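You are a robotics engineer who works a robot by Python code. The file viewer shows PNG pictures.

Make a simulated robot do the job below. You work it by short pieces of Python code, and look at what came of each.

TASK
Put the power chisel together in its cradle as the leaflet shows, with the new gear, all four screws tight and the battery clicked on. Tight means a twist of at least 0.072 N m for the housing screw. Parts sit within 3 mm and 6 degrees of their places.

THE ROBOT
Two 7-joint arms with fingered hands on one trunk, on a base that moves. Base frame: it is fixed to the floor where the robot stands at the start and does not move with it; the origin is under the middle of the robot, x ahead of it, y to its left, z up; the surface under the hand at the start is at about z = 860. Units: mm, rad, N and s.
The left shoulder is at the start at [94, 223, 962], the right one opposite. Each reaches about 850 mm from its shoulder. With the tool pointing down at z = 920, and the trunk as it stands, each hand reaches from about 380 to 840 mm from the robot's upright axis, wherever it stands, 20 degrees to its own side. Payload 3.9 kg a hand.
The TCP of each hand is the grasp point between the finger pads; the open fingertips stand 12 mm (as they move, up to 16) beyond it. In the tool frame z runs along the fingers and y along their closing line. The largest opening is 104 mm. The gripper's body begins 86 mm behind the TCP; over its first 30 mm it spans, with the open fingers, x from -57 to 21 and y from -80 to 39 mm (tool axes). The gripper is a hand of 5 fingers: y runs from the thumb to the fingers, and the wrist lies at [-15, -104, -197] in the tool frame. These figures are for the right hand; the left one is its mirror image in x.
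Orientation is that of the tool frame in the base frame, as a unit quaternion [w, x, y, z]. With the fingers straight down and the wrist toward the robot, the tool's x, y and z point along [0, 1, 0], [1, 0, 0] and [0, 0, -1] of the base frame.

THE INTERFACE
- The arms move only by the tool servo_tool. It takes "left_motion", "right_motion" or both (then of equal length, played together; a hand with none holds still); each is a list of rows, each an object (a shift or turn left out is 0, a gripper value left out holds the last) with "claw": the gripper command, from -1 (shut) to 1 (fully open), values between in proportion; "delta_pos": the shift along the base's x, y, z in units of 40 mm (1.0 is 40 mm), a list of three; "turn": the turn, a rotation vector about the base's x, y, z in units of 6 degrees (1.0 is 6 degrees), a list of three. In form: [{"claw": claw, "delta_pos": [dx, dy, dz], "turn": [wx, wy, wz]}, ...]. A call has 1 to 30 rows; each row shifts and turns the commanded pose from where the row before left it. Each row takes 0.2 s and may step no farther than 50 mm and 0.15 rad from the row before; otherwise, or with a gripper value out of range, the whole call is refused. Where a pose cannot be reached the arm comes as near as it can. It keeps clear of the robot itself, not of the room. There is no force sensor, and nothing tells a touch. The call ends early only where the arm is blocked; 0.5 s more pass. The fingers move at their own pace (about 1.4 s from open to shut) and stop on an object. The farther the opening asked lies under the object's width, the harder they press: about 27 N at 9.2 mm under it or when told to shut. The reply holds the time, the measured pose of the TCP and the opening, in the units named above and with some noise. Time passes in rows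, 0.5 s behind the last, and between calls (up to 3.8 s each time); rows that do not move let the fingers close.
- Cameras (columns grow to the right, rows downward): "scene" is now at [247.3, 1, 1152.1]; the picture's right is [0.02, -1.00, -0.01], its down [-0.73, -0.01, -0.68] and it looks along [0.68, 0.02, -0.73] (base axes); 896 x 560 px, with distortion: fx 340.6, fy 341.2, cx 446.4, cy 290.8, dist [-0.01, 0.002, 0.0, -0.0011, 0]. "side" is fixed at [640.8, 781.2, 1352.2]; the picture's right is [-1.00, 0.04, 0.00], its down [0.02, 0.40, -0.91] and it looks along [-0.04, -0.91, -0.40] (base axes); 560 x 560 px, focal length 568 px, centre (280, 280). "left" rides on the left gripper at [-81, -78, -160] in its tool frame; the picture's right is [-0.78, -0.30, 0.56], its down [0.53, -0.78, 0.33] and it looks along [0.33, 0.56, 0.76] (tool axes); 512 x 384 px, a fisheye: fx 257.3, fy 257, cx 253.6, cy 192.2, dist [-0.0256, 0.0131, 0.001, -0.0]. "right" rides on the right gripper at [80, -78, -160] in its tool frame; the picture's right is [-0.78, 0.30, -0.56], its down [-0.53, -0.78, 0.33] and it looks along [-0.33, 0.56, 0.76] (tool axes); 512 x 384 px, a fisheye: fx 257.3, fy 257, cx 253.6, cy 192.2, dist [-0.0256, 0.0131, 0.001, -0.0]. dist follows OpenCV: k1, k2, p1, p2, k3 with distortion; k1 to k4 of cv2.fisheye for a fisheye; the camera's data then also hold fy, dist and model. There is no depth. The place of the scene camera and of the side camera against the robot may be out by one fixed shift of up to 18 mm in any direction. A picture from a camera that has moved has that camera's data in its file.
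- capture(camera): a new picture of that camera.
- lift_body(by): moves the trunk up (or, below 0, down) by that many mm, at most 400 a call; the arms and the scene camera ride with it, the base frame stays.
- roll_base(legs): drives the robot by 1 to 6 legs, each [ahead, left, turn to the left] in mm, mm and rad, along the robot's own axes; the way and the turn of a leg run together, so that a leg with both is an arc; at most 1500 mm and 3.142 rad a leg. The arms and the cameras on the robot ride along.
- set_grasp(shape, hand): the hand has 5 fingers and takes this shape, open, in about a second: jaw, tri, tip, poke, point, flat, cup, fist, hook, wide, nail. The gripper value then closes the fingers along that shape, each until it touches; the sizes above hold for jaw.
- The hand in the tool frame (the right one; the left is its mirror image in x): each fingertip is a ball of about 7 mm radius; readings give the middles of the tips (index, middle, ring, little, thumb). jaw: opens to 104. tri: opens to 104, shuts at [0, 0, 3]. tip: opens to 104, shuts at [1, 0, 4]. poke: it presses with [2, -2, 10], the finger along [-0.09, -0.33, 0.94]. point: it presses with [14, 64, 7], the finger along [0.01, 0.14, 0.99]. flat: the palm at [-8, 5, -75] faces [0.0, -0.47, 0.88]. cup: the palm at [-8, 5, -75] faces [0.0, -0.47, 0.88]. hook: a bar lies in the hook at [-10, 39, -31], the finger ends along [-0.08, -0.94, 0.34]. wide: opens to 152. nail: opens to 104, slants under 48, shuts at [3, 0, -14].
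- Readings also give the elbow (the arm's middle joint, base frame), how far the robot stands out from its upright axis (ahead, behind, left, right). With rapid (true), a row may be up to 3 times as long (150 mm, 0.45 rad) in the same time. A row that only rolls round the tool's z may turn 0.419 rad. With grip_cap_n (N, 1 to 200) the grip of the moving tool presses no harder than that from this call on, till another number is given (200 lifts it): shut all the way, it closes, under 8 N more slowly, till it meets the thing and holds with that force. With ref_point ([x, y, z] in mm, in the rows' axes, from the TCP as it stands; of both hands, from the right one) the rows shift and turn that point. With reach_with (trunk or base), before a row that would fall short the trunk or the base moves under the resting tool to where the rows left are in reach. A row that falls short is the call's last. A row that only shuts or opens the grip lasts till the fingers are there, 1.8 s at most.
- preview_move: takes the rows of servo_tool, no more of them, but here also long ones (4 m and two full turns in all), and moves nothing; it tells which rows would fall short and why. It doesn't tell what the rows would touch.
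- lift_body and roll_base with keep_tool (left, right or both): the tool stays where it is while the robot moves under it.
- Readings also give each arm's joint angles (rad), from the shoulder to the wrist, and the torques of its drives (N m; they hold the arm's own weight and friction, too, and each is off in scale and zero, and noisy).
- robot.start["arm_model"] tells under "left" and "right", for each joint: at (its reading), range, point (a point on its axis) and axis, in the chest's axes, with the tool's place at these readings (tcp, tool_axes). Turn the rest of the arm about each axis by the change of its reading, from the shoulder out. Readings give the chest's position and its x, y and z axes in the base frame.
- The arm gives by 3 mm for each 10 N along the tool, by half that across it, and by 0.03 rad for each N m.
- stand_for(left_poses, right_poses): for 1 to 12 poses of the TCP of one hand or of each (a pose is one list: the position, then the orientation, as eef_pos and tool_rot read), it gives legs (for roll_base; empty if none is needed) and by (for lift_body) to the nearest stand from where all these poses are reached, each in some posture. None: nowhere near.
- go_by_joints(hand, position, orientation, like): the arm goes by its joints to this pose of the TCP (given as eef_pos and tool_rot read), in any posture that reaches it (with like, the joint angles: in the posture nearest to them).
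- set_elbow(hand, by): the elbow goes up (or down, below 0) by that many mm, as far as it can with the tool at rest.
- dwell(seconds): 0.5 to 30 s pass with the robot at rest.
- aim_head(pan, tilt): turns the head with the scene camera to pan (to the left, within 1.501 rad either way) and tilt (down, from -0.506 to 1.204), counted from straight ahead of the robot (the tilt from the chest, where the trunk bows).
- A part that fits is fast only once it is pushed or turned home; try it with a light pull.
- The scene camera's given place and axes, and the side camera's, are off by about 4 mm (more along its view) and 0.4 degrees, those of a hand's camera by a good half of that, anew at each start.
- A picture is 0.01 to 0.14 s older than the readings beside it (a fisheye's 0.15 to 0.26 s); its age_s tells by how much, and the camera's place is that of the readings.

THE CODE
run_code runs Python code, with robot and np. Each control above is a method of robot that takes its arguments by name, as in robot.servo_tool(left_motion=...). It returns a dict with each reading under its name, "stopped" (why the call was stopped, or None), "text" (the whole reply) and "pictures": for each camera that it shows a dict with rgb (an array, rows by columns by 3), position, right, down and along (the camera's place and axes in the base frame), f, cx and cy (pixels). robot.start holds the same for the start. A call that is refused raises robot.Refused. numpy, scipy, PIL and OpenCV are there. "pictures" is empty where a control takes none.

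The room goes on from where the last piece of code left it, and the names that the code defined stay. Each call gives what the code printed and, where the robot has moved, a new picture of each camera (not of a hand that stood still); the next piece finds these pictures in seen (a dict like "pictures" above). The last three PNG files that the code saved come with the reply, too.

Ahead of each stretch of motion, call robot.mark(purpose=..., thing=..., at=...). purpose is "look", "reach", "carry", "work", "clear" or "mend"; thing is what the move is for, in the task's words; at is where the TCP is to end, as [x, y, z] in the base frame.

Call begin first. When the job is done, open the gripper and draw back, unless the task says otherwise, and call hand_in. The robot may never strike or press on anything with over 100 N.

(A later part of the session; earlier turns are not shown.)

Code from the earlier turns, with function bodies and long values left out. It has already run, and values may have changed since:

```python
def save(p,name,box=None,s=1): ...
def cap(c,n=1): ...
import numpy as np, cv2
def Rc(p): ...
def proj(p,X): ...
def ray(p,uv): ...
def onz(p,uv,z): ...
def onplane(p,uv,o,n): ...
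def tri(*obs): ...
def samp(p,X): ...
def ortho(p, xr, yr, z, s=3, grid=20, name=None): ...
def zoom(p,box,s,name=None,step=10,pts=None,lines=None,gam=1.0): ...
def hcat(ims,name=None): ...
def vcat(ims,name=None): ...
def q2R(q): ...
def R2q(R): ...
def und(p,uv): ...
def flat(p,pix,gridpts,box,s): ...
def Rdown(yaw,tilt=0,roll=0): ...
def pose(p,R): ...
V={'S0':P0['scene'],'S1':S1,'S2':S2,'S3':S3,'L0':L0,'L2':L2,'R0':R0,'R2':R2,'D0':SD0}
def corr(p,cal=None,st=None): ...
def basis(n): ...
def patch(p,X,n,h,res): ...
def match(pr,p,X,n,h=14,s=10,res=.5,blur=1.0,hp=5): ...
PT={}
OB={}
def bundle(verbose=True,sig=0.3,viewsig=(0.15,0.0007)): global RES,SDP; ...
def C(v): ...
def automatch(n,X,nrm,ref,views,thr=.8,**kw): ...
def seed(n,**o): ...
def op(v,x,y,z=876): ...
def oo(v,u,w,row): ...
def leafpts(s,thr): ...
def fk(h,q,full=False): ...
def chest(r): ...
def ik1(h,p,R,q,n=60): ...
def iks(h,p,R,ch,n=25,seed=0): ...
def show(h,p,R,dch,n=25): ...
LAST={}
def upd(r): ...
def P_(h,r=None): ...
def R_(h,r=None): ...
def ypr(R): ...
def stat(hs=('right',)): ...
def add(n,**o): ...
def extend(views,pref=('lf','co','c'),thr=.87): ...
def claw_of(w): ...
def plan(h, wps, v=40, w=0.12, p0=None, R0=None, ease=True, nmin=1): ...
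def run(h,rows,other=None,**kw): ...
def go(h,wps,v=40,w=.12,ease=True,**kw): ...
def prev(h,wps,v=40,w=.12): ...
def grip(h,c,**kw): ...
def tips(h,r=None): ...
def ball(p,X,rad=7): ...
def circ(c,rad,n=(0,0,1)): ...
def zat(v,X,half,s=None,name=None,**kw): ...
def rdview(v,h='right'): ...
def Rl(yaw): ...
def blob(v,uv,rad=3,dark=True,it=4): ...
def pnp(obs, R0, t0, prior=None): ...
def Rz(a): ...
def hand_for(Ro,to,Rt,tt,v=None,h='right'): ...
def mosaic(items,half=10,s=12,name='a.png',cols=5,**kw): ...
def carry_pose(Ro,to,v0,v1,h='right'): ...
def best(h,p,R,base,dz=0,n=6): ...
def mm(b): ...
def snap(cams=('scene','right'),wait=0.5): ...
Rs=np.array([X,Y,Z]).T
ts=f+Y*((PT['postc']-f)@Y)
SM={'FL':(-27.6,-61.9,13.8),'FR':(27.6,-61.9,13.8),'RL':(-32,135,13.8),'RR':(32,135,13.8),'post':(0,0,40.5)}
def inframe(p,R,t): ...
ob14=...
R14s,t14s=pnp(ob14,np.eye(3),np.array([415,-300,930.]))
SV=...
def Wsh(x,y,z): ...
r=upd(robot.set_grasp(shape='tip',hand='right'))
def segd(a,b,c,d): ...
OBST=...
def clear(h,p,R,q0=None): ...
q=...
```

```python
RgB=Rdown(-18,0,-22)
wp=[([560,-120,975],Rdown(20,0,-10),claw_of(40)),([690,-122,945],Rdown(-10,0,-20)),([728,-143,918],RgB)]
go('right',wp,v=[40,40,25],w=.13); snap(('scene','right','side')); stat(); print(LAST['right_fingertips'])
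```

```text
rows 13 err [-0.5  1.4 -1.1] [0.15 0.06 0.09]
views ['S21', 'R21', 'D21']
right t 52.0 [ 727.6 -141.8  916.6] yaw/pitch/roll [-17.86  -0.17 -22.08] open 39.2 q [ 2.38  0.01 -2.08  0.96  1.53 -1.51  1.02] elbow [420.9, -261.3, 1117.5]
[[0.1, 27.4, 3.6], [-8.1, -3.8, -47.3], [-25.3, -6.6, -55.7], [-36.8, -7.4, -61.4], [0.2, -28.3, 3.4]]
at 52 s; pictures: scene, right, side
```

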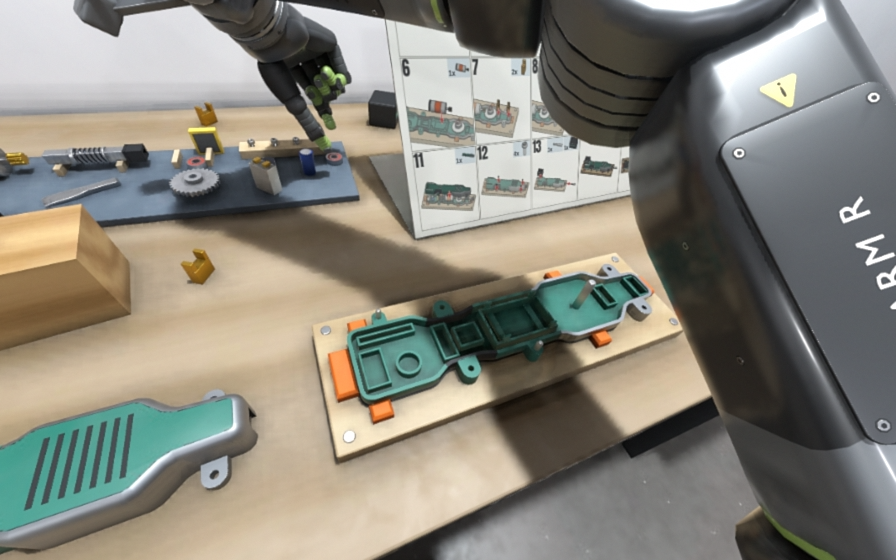

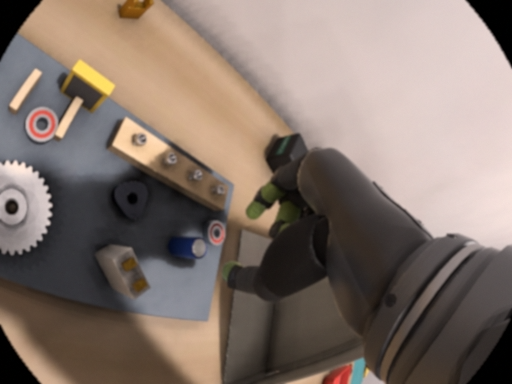

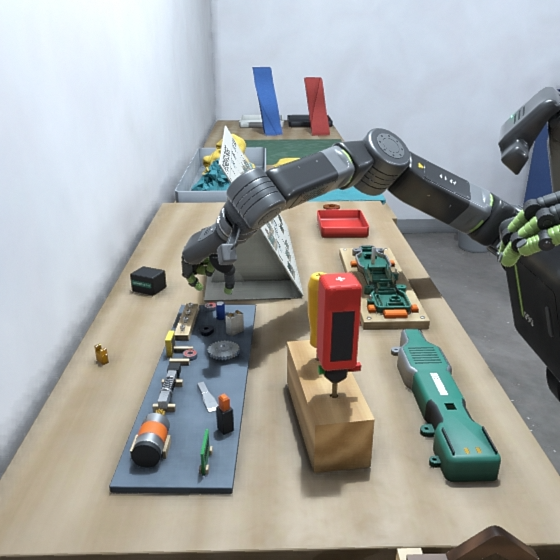

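```python
zoom(C('R21'),(0,50,260,325),5,'a.png',step=10,gam=.8)
zoom(C('S20'),(155,95,365,225),7,'b.png',step=10,gam=.8)
zoom(C('S19'),(190,0,400,95),7,'c.png',step=10,gam=.8)
```

```text
at 52 s; pictures: a.png, b.png, c.png
```

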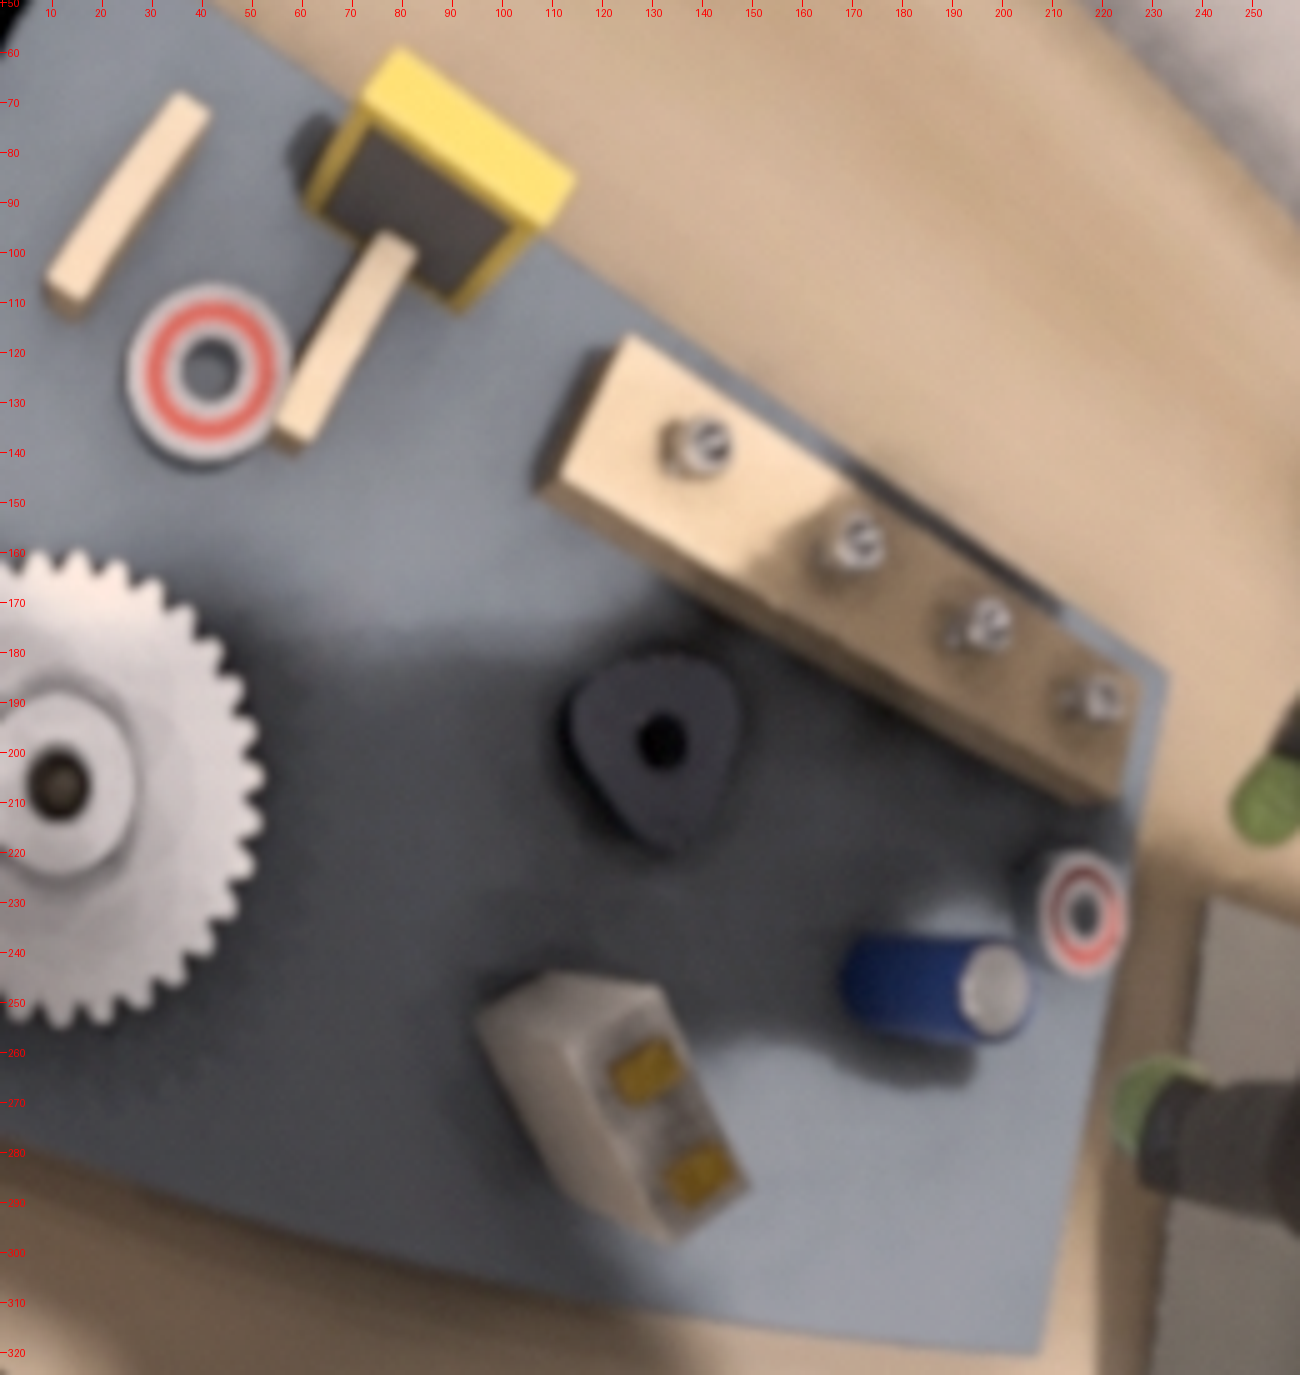

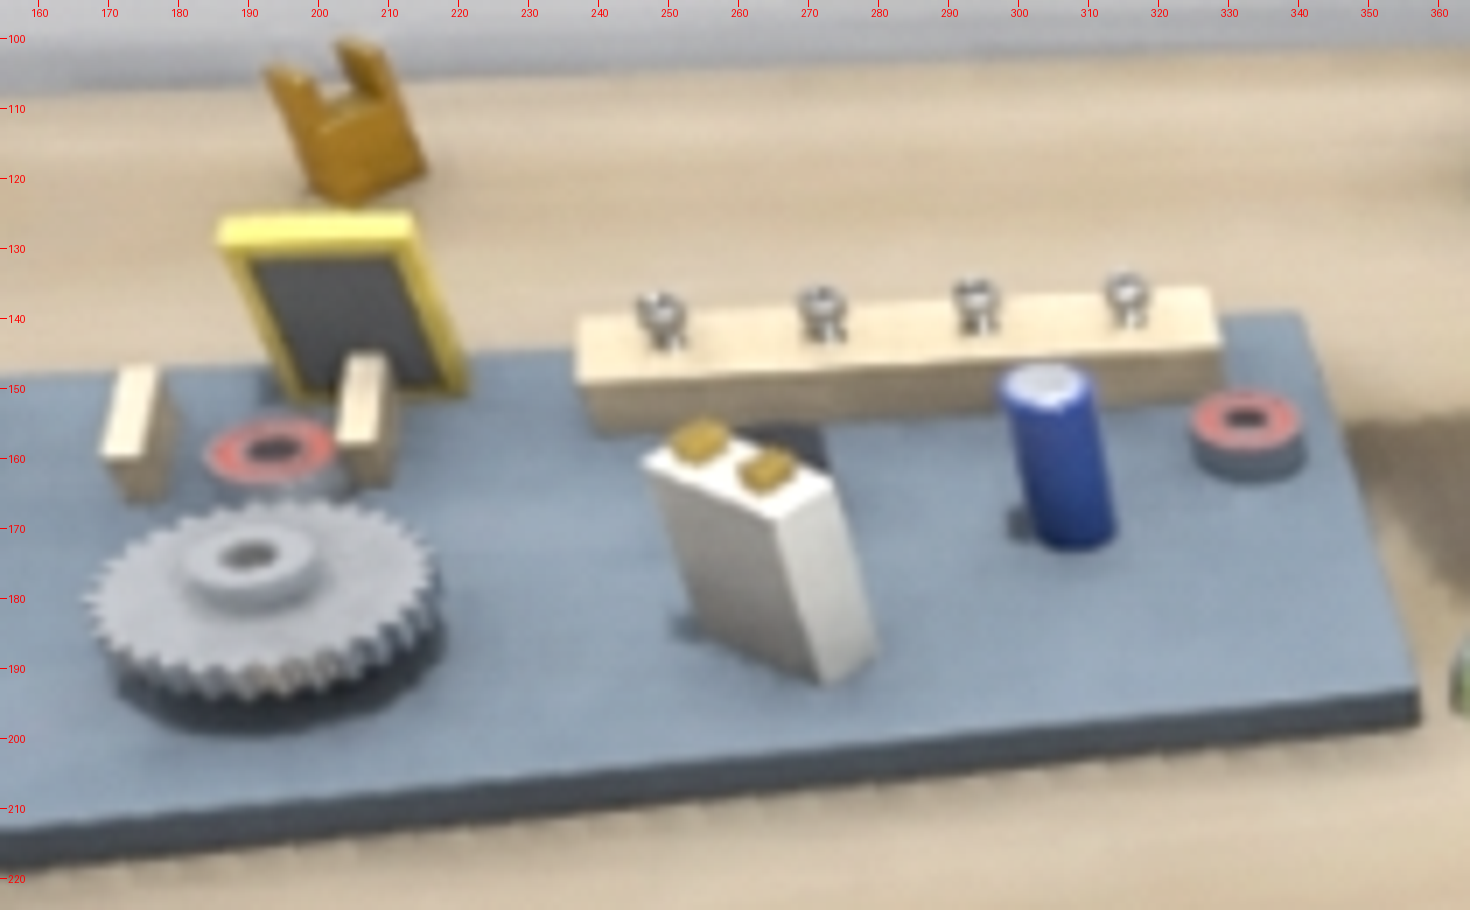

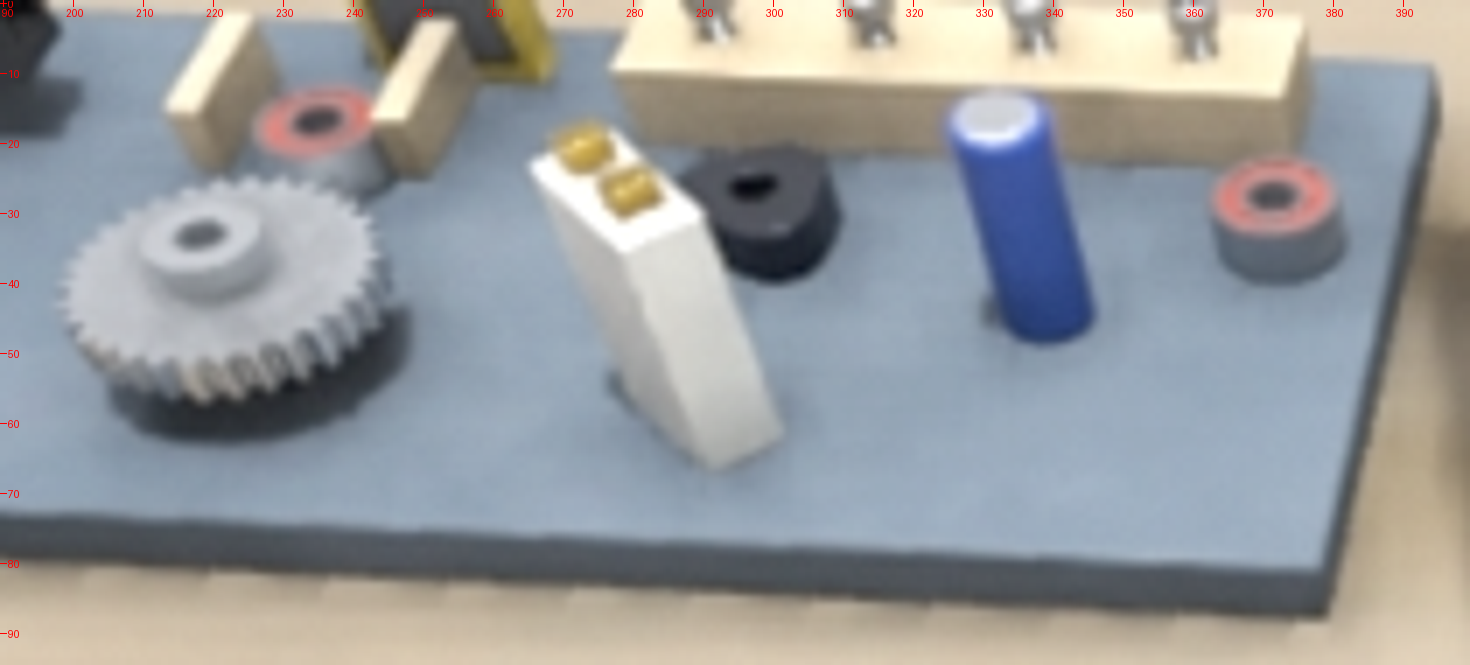

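```python
add('bB',R21=(216.1,232.4),S20=(332.4,154.2),S19=(371.3,27.4))
add('bA',R21=(41.6,123.4),S20=(193.6,158.7),S19=(234.8,16.6))
add('gear',R21=(11.4,206.2),S20=(189.9,173.7),S19=(218.1,33.1))
add('cam',R21=(131.8,197.8),S19=(297.0,26.1))
add('cap',R21=(198.4,247.4),S20=(304.0,149.0),S19=(331.6,16.0))
add('blk1',R21=(128.3,263.7),S20=(254.3,156.8),S19=(272.7,20))
add('blk2',R21=(138.8,284.6),S20=(263.8,161.0),S19=(279.3,26.2))
add('matFR',R21=(207.2,320.3),S20=(357.2,192.7),S19=(378.3,81))
add('matBR',R21=(233.2,184.3),S20=(340.5,139),S19=(394.5,8.6))
add('stripFL',R21=(111,144.2),S20=(236.3,149.2),S19=(276.5,9.4))
for i,(a,b) in enumerate([((141.6,138.6),(248.8,137.7)),((171.3,157.6),(271.7,137)),((197.3,174.2),(293.8,136.1)),((219.6,189.3),(315.2,135.2))]): add('scr%d'%i,R21=a,S20=b)
for n,a,b in [('fl1',(71,68.5),(185.3,129.6)),('fl2',(108,95.3),(213.5,128.8)),('fl3',(79.5,58.5),(186,125)),('fl4',(115,85.3),(213,124.5)),('wb1',(53.5,134),(202.3,157.6)),('wb2',(15,110),(174.2,159.7))]: add(n,R21=a,S20=b)
add('cA',S20=(324,328.5)); add('cB',S20=(347,435.5))
add('cA',S20=blob('S20',(324,328.5),5.5,dark=True))
for k in [('cA','S20'),('cB','S20')]: del OB[k]
extend(['S20','S21'],pref=('lf',))
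bundle(sig=.2,verbose=False)
for n in ['bB','bA','gear','cam','cap','blk1','blk2','matFR','matBR','stripFL','scr0','scr1','scr2','scr3','fl1','fl2','fl3','fl4','wb1','wb2']: print(n,PT[n],SDP[n],[round(float(v),1) for k,v in RES.items() if k[0]==n])
zm=868
L=[circ(PT['bB'],10),circ(PT['bB']*[1,1,0]+[0,0,zm],10),circ(PT['bB'],3.7)]
hcat([zat('R21',PT['bB'],20,12,lines=L,step=5),zat('S19',PT['bB'],20,12,lines=L,step=5),zat('S20',PT['bB'],20,12,lines=L,step=5)],'a.png')
```

```text
added 53
bB [ 733.5  -148.04  877.92] [0.31 0.22 0.31] [0.1, 0.1, 0.0]
bA [753.85  17.43 877.84] [0.32 0.23 0.39] [0.0, 0.1, 0.2]
gear [701.35  15.81 888.61] [0.25 0.22 0.34] [0.1, 0.1, 0.1]
cam [735.06 -60.89 878.04] [0.28 0.22 0.35] [0.1, 0.2]
cap [ 713.01 -111.37  899.69] [0.26 0.21 0.29] [0.0, 0.1, 0.3]
blk1 [691.23 -55.11 906.8 ] [0.24 0.2  0.3 ] [0.1, 0.1, 0.5]
blk2 [680.58 -64.24 906.68] [0.24 0.2  0.29] [0.1, 0.1, 0.4]
matFR [ 651.37 -162.06  869.01] [0.29 0.23 0.31] [0.1, 0.1, 0.6]
matBR [ 790.21 -169.81  869.08] [0.39 0.26 0.34] [0.1, 0.1, 0.3]
stripFL [762.04 -32.29 881.43] [0.32 0.21 0.36] [0.1, 0.0, 0.4]
scr0 [772.81 -49.6  889.54] [0.36 0.23 0.42] [0.0, 0.1]
scr1 [771.49 -77.53 889.19] [0.37 0.27 0.43] [0.1, 0.3]
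scr2 [ 770.09 -105.25  888.9 ] [0.36 0.29 0.41] [0.1, 0.2]
scr3 [ 767.84 -132.85  888.8 ] [0.35 0.29 0.38] [0.0, 0.0]
fl1 [783.36  18.   900.41] [0.47 0.24 0.52] [0.1, 0.2]
fl2 [781.56 -12.27 899.8 ] [0.42 0.22 0.47] [0.1, 0.2]
fl3 [791.25  16.96 902.24] [0.48 0.23 0.5 ] [0.0, 0.0]
fl4 [788.99 -12.8  902.02] [0.45 0.22 0.47] [0.1, 0.1]
wb1 [750.7    7.07 879.85] [0.33 0.22 0.46] [0.0, 0.0]
wb2 [752.84  37.55 879.05] [0.36 0.26 0.51] [0.1, 0.2]
at 52 s; pictures: a.png
```

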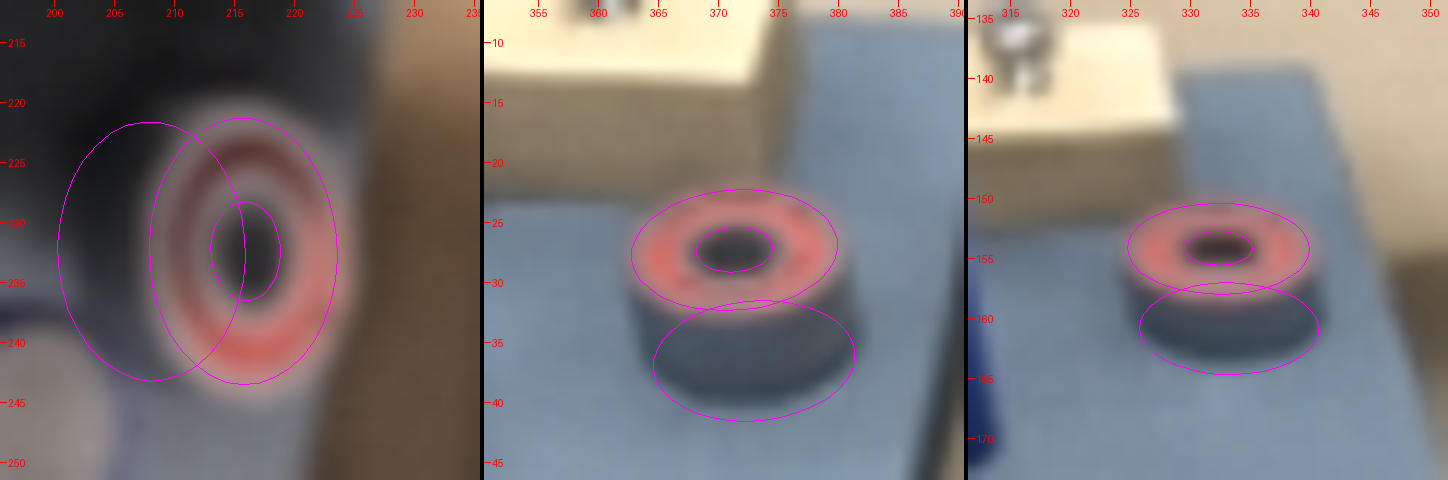

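```python
hcat([zoom(C('D0'),(190,115,320,310),4,step=10,gam=.7),zoom(C('R10'),(140,0,390,180),3,step=20,gam=.7)],'a.png')
zoom(C('R21'),(200,200,400,384),4,'b.png',step=10,gam=.6)
for uv in [(240,230),(222,383),(270,320),(266,370),(330,283)]: print(uv,onz(C('R21'),uv,862))
zoom(C('S20'),(350,0,680,250),4,'c.png',step=20,gam=.6,pts=tips('right',V['S20']['rd']))
```

```text
(240, 230) [ 748.98 -199.37  862.  ]
(222, 383) [ 572.56 -203.92  862.  ]
(270, 320) [ 645.86 -284.51  862.  ]
(266, 370) [ 570.78 -292.58  862.  ]
(330, 283) [ 707.62 -508.17  862.  ]
at 52 s; pictures: a.png, b.png, c.png
```

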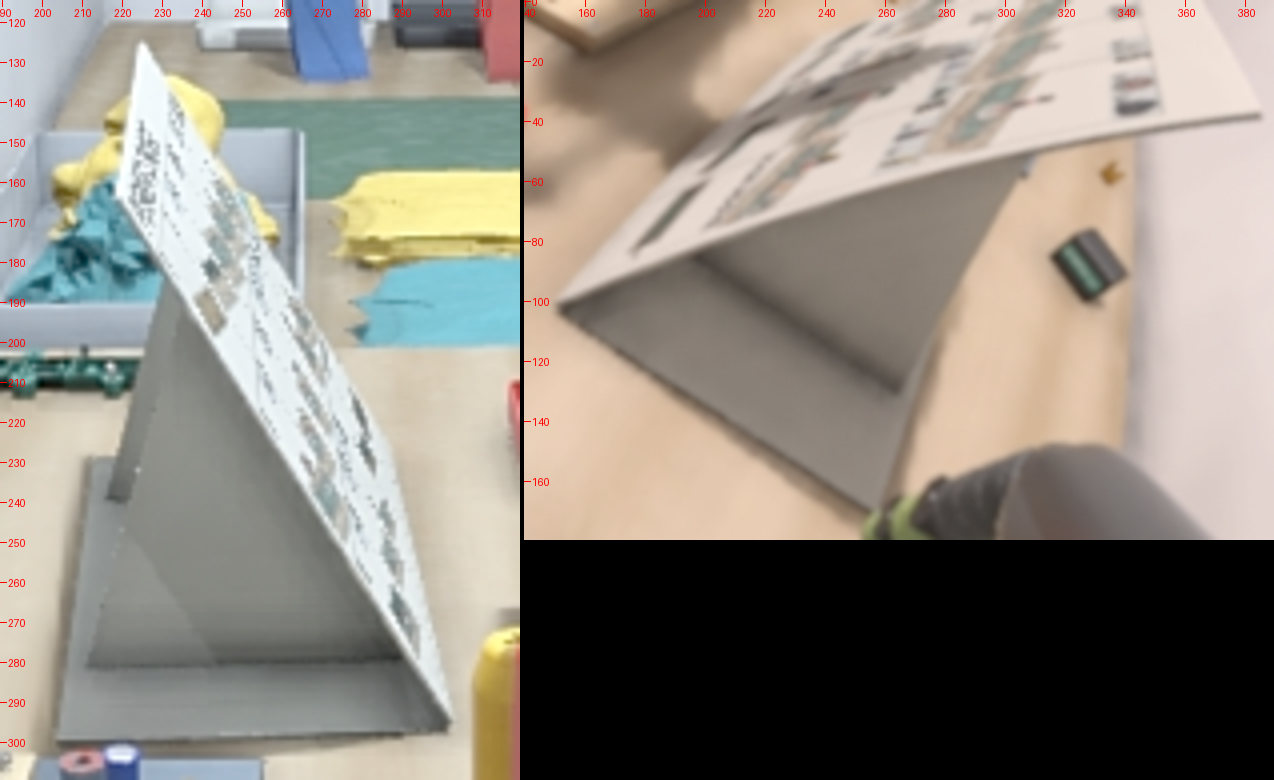

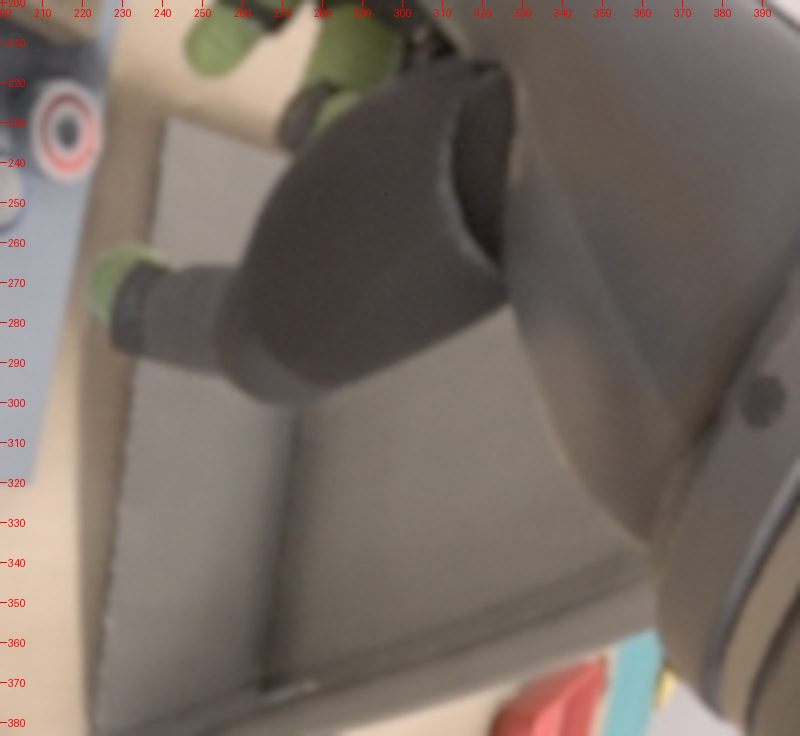

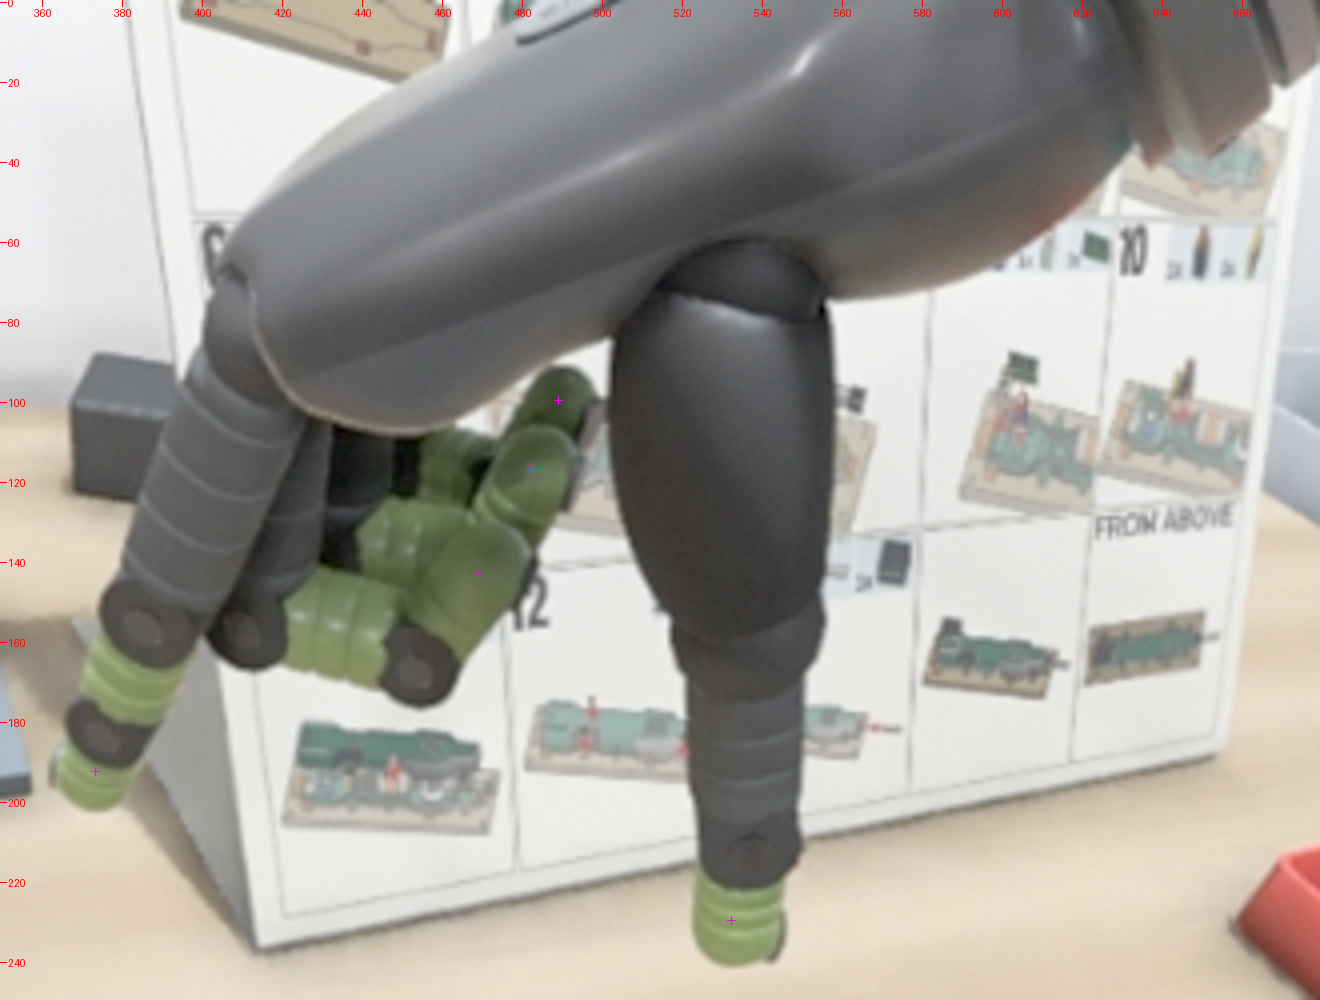

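```python
OBST['leafB']=([745,-285,860],[690,-285,1080],0)
def toolview(v,h='right'): return inframe(C(v),V[v][h+'_R'],V[v][h+'_P'])
tv=toolview('S20')
for nm,uv,x in [('mid DIP',(454,166),-9),('mid PIP',(411,157),-9),('idx PIP',(386,155),3),('idx DIP',(376.5,182),2),('idx MCP',(410,80),5),('th IP',(537,212),0),('th MCP',(529,160),0),('th base',(534,75),0),('palm low',(448,107),10)]:
    print(nm,onplane(tv,uv,[x,0,0],[1,0,0]))
print(tv['position'])
tv2=toolview('R21'); print(tri((tv,(454,166)),(tv2,(275,230))))
q=None
for p,R in [([733.5,-148,900],Rdown(-28,0,3)),([733.5,-148,880],Rdown(-28,0,3))]: q=clear('right',p,R,q)
```

```text
mid DIP [ -9.     4.43 -26.63]
mid PIP [ -9.    34.28 -25.78]
idx PIP [  3.    47.74 -30.01]
idx DIP [ 2.   55.14 -7.62]
idx MCP [  5.    33.37 -77.34]
th IP [  0.   -57.36 -13.08]
th MCP [  0.   -41.05 -46.97]
th base [  0.   -29.78 -90.76]
palm low [ 10.    10.35 -70.22]
[ 200.84  -20.55 -146.59]
(array([ -7.1,   4. , -27.6]), [[0.2, 0.3], [0.3, -0.2]])
[ 734. -148.  900.] ikerr 0.000 q [ 2.39  0.25 -2.02  1.23  1.51 -1.3   1.46] elbow [ 413. -333. 1113.] {'leafL': ('palm', 18)}
[ 734. -148.  880.] ikerr 0.000 q [ 2.36  0.26 -2.04  1.25  1.49 -1.28  1.49] elbow [ 417. -335. 1106.] {'leafL': ('palm', 21)}
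at 52 s; pictures: none, as the robot has not moved
```

```python
def tcp_for(X,R,tl): return np.array(X,float)-R@np.array(tl,float)
RgB=Rdown(-32,0,5); pB=tcp_for([733.5,-148.0,876.8],RgB,[1.0,-0.4,3.5]); print(pB)
q=clear('right',pB+[0,0,22],RgB); clear('right',pB,RgB,q)
go('right',[(pB+[0,0,26],RgB,claw_of(30)),(pB+[0,0,8],)],v=[15,9],w=.12); snap(); stat(); print(LAST['right_fingertips'],tips('right')[[0,4]])
T=tips('right'); L=[circ(PT['bB'],11)]+[ball(C('R22'),t) for t in T[[0,4]]]
hcat([zat('R22',PT['bB'],45,8,lines=L),zat('S22',PT['bB'],45,8,lines=L[:1])],'a.png')
```

```text
[ 733.15 -149.32  880.2 ]
[ 733. -149.  902.] ikerr 0.000 q [ 2.39  0.25 -2.02  1.23  1.51 -1.32  1.54] elbow [ 412. -334. 1115.] {'leafL': ('palm', 16)}
[ 733. -149.  880.] ikerr 0.000 q [ 2.37  0.26 -2.04  1.27  1.48 -1.29  1.58] elbow [ 416. -336. 1107.] {'leafL': ('palm', 19)}
rows 8 err [-0.05 -1.78  0.7 ] [0.12 0.21 0.12]
views ['S22', 'R22']
right t 54.5 [ 733.  -151.1  889.2] yaw/pitch/roll [-31.88   0.24   4.99] open 29.9 q [ 2.38  0.26 -2.02  1.26  1.49 -1.31  1.56] elbow [414.8, -338.8, 1109.7]
[[0.5, 22.2, 3.8], [-8.1, -3.8, -47.3], [-25.3, -6.6, -55.7], [-35.8, -8.2, -61.9], [0.7, -22.5, 3.7]] [[ 752.28 -162.11  885.36]
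 [ 714.42 -138.34  885.67]]
at 54 s; pictures: scene, right, side, a.png
```

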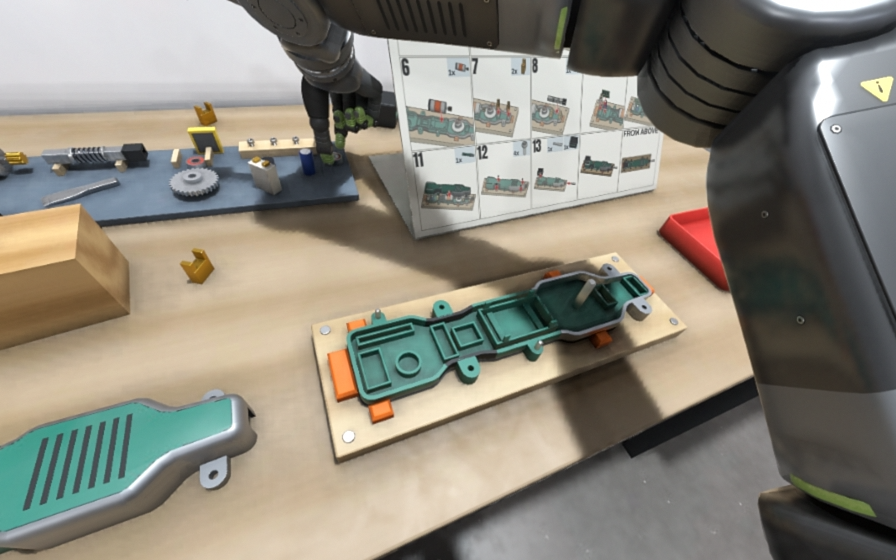

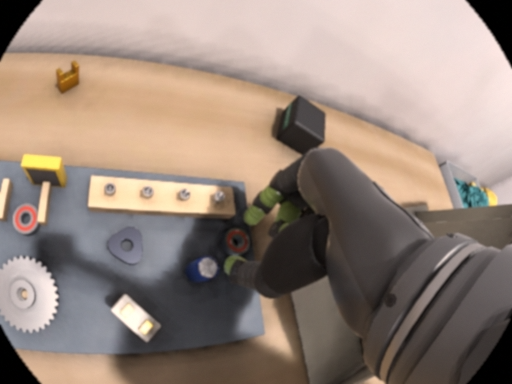

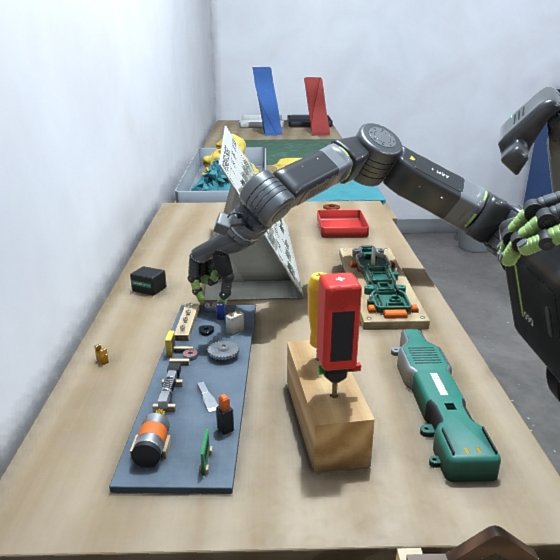

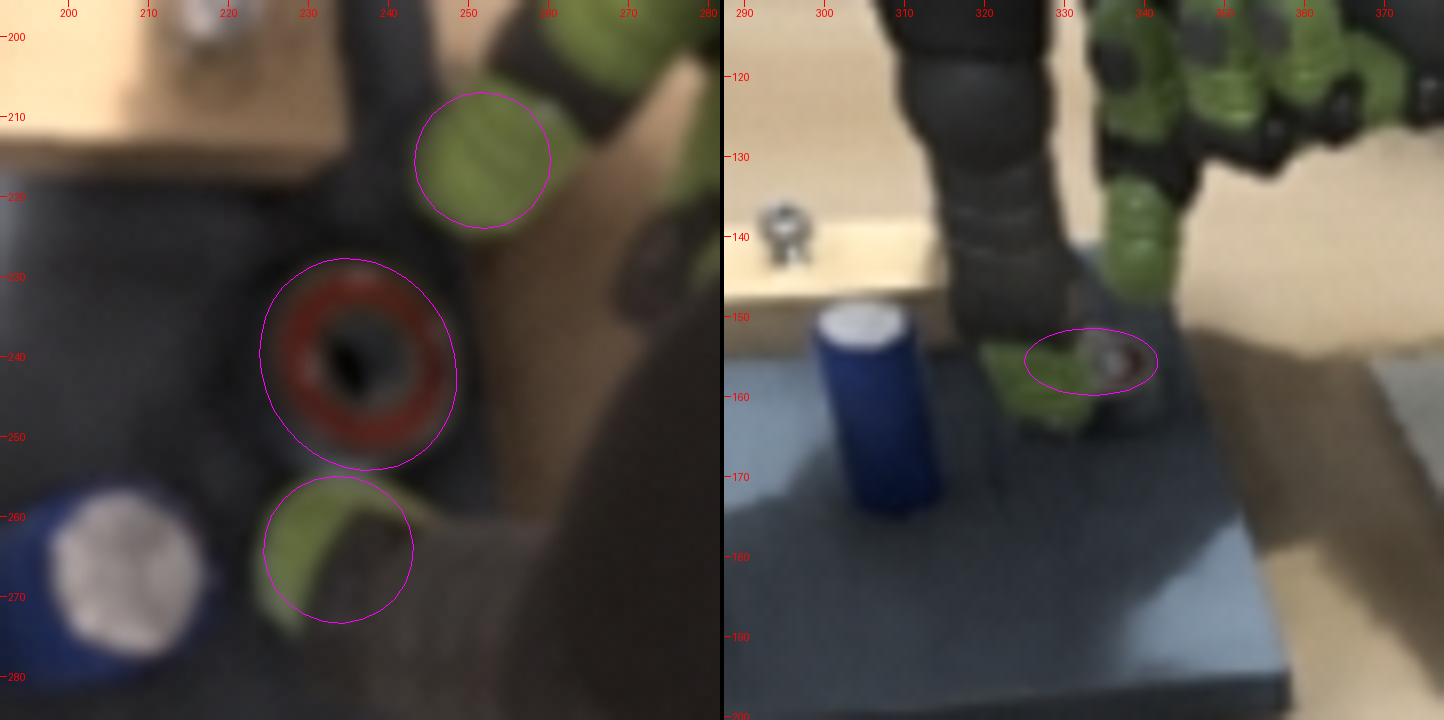

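```python
pB=tcp_for([733.5,-148.0,876.7],RgB,[1.4,-0.15,3.75])
go('right',[(pB,RgB)],v=4,ease=False); stat()
grip('right',-1,grip_cap_n=8); snap(); stat(); print(LAST['right_fingertips'],tips('right')[[0,4]])
robot.mark(purpose="carry",thing="first bearing",at=[402,-319,892])
go('right',[(P_('right')+[0,0,32],)],v=9); snap(); stat(); print(LAST['right_fingertips'])
X=V['R23']['right_R'].T@(PT['bB']-V['R23']['right_P']); print('in tool',X)
a=toolview('R23'); b=toolview('R24'); n=V['R23']['right_R'].T@[0,0,1]
hcat([zat(a,X,30,10,lines=[circ(X,11,n),circ(X,4,n)],gam=.7),zat(b,X,30,10,lines=[circ(X,11,n),circ(X,4,n)],gam=.7)],'a.png')
```

```text
rows 3 err [1.19 1.54 2.09] [0.08 0.06 0.11]
right t 55.2 [ 733.9 -148.   882.4] yaw/pitch/roll [-31.89   0.09   5.03] open 29.9 q [ 2.37  0.26 -2.03  1.27  1.48 -1.3   1.58] elbow [416.1, -339.1, 1107.6]
views ['S23', 'R23']
right t 56.5 [ 735.  -148.5  881.3] yaw/pitch/roll [-32.04   0.04   5.13] open 19.3 q [ 2.37  0.26 -2.03  1.26  1.48 -1.3   1.58] elbow [415.4, -337.3, 1106.2]
[[0.4, 14.6, 3.4], [-8.8, -3.4, -50.3], [-25.0, -6.9, -57.3], [-36.6, -8.3, -64.1], [-0.1, -14.0, 1.8]] [[ 747.75 -155.65  877.94]
 [ 723.16 -141.02  879.51]]
rows 6 err [-0.8 -0.4 -0.2] None
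views ['S24', 'R24']
right t 58.7 [ 734.1 -148.8  912.9] yaw/pitch/roll [-32.04   0.1    5.03] open 18.8 q [ 2.4   0.25 -1.99  1.22  1.5  -1.35  1.52] elbow [411.6, -337.6, 1116.5]
[[0.1, 16.6, 3.5], [-8.9, -3.4, -54.6], [-24.9, -4.8, -62.4], [-36.7, -7.7, -67.5], [-0.3, -14.4, 2.3]]
in tool [-0.7  -1.51  3.34]
at 59 s; pictures: scene, right, side, a.png
```

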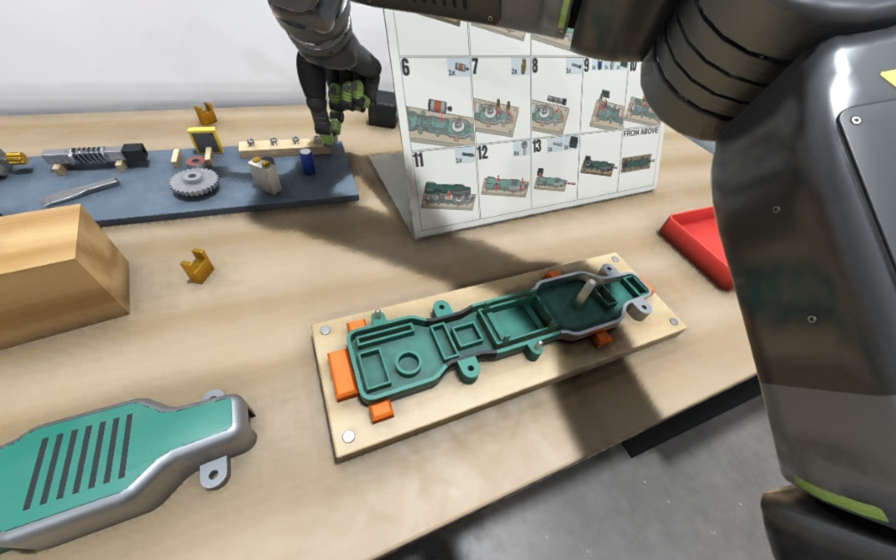

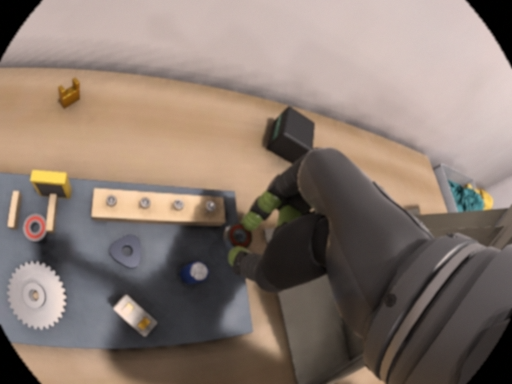

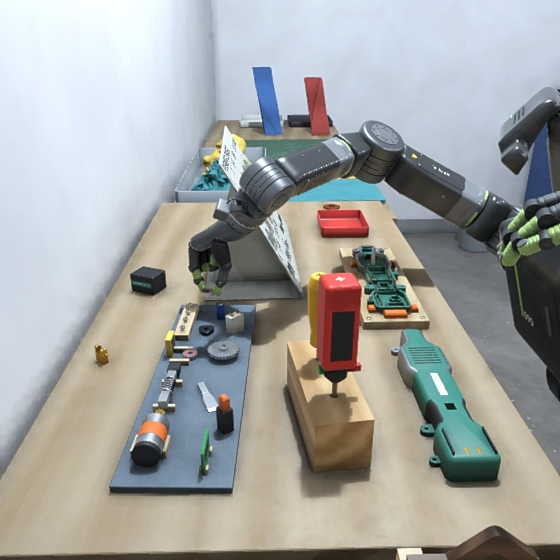

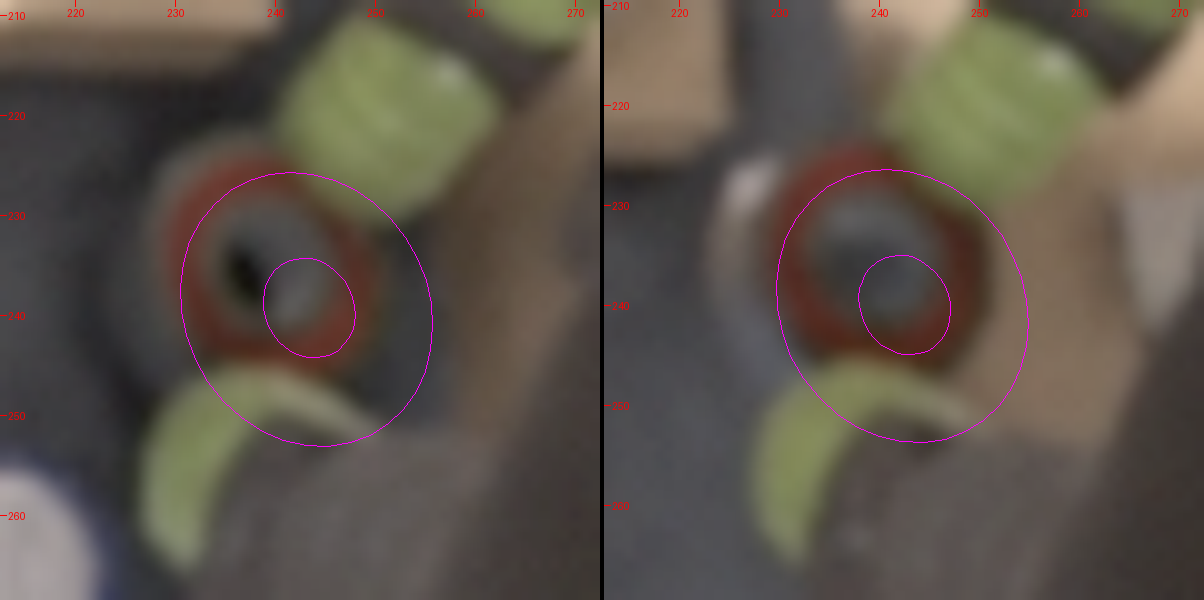

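```python
Rp=Rdown(45,0,5); post=PT['postc'].copy()
pp=tcp_for(post+[0,0,17],Rp,[2.5,1.5,3.5])
wp=[([700,-122,950],Rdown(-25,0,5)),([560,-135,975],Rdown(0,0,5)),([440,-290,962],Rdown(38,0,5)),(pp,Rp)]
q=None
for p,R in wp: q=clear('right',p,R,q)
go('right',wp,v=[25,38,38,20],w=.12); snap(); stat(); print(LAST['right_fingertips'])
X=post+[0,0,17]
hcat([zat('R25',X,35,10,pts=[post],gam=.7),zat('S25',X,35,10,pts=[post],gam=.7)],'a.png')
```

```text
[ 700 -122  950] ikerr 0.000 q [ 2.47  0.27 -1.93  1.32  1.55 -1.37  1.46] elbow [ 398. -340. 1137.] {'leafL': ('palm', 25)}
[ 560 -135  975] ikerr 0.000 q [ 2.64  0.62 -1.82  1.9   1.63 -1.3   1.31] elbow [ 333. -444. 1152.] {}
[ 440 -290  962] ikerr 0.000 q [ 2.66  1.34 -1.71  2.15  2.02 -1.34  0.27] elbow [ 196. -585. 1027.] {}
[ 403. -323.  939.] ikerr 0.000 q [ 2.66  1.52 -1.7   2.21  2.09 -1.4   0.05] elbow [ 156. -596.  986.] {}
rows 16 err [ 0.45 -0.66 -0.77] [ 0.36  0.19 -0.08]
views ['S25', 'R25']
right t 63.1 [ 403.4 -322.8  938.6] yaw/pitch/roll [44.92 -0.12  5.39] open 0.4 q [ 2.55  1.52 -1.57  2.21  2.1  -1.42  0.07] elbow [155.9, -599.8, 980.9]
[[2.3, 5.5, 3.2], [-7.7, -1.3, -58.9], [-24.9, -4.0, -66.1], [-37.5, -5.2, -71.0], [-0.4, -4.6, 2.8]]
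at 63 s; pictures: scene, right, side, a.png
```

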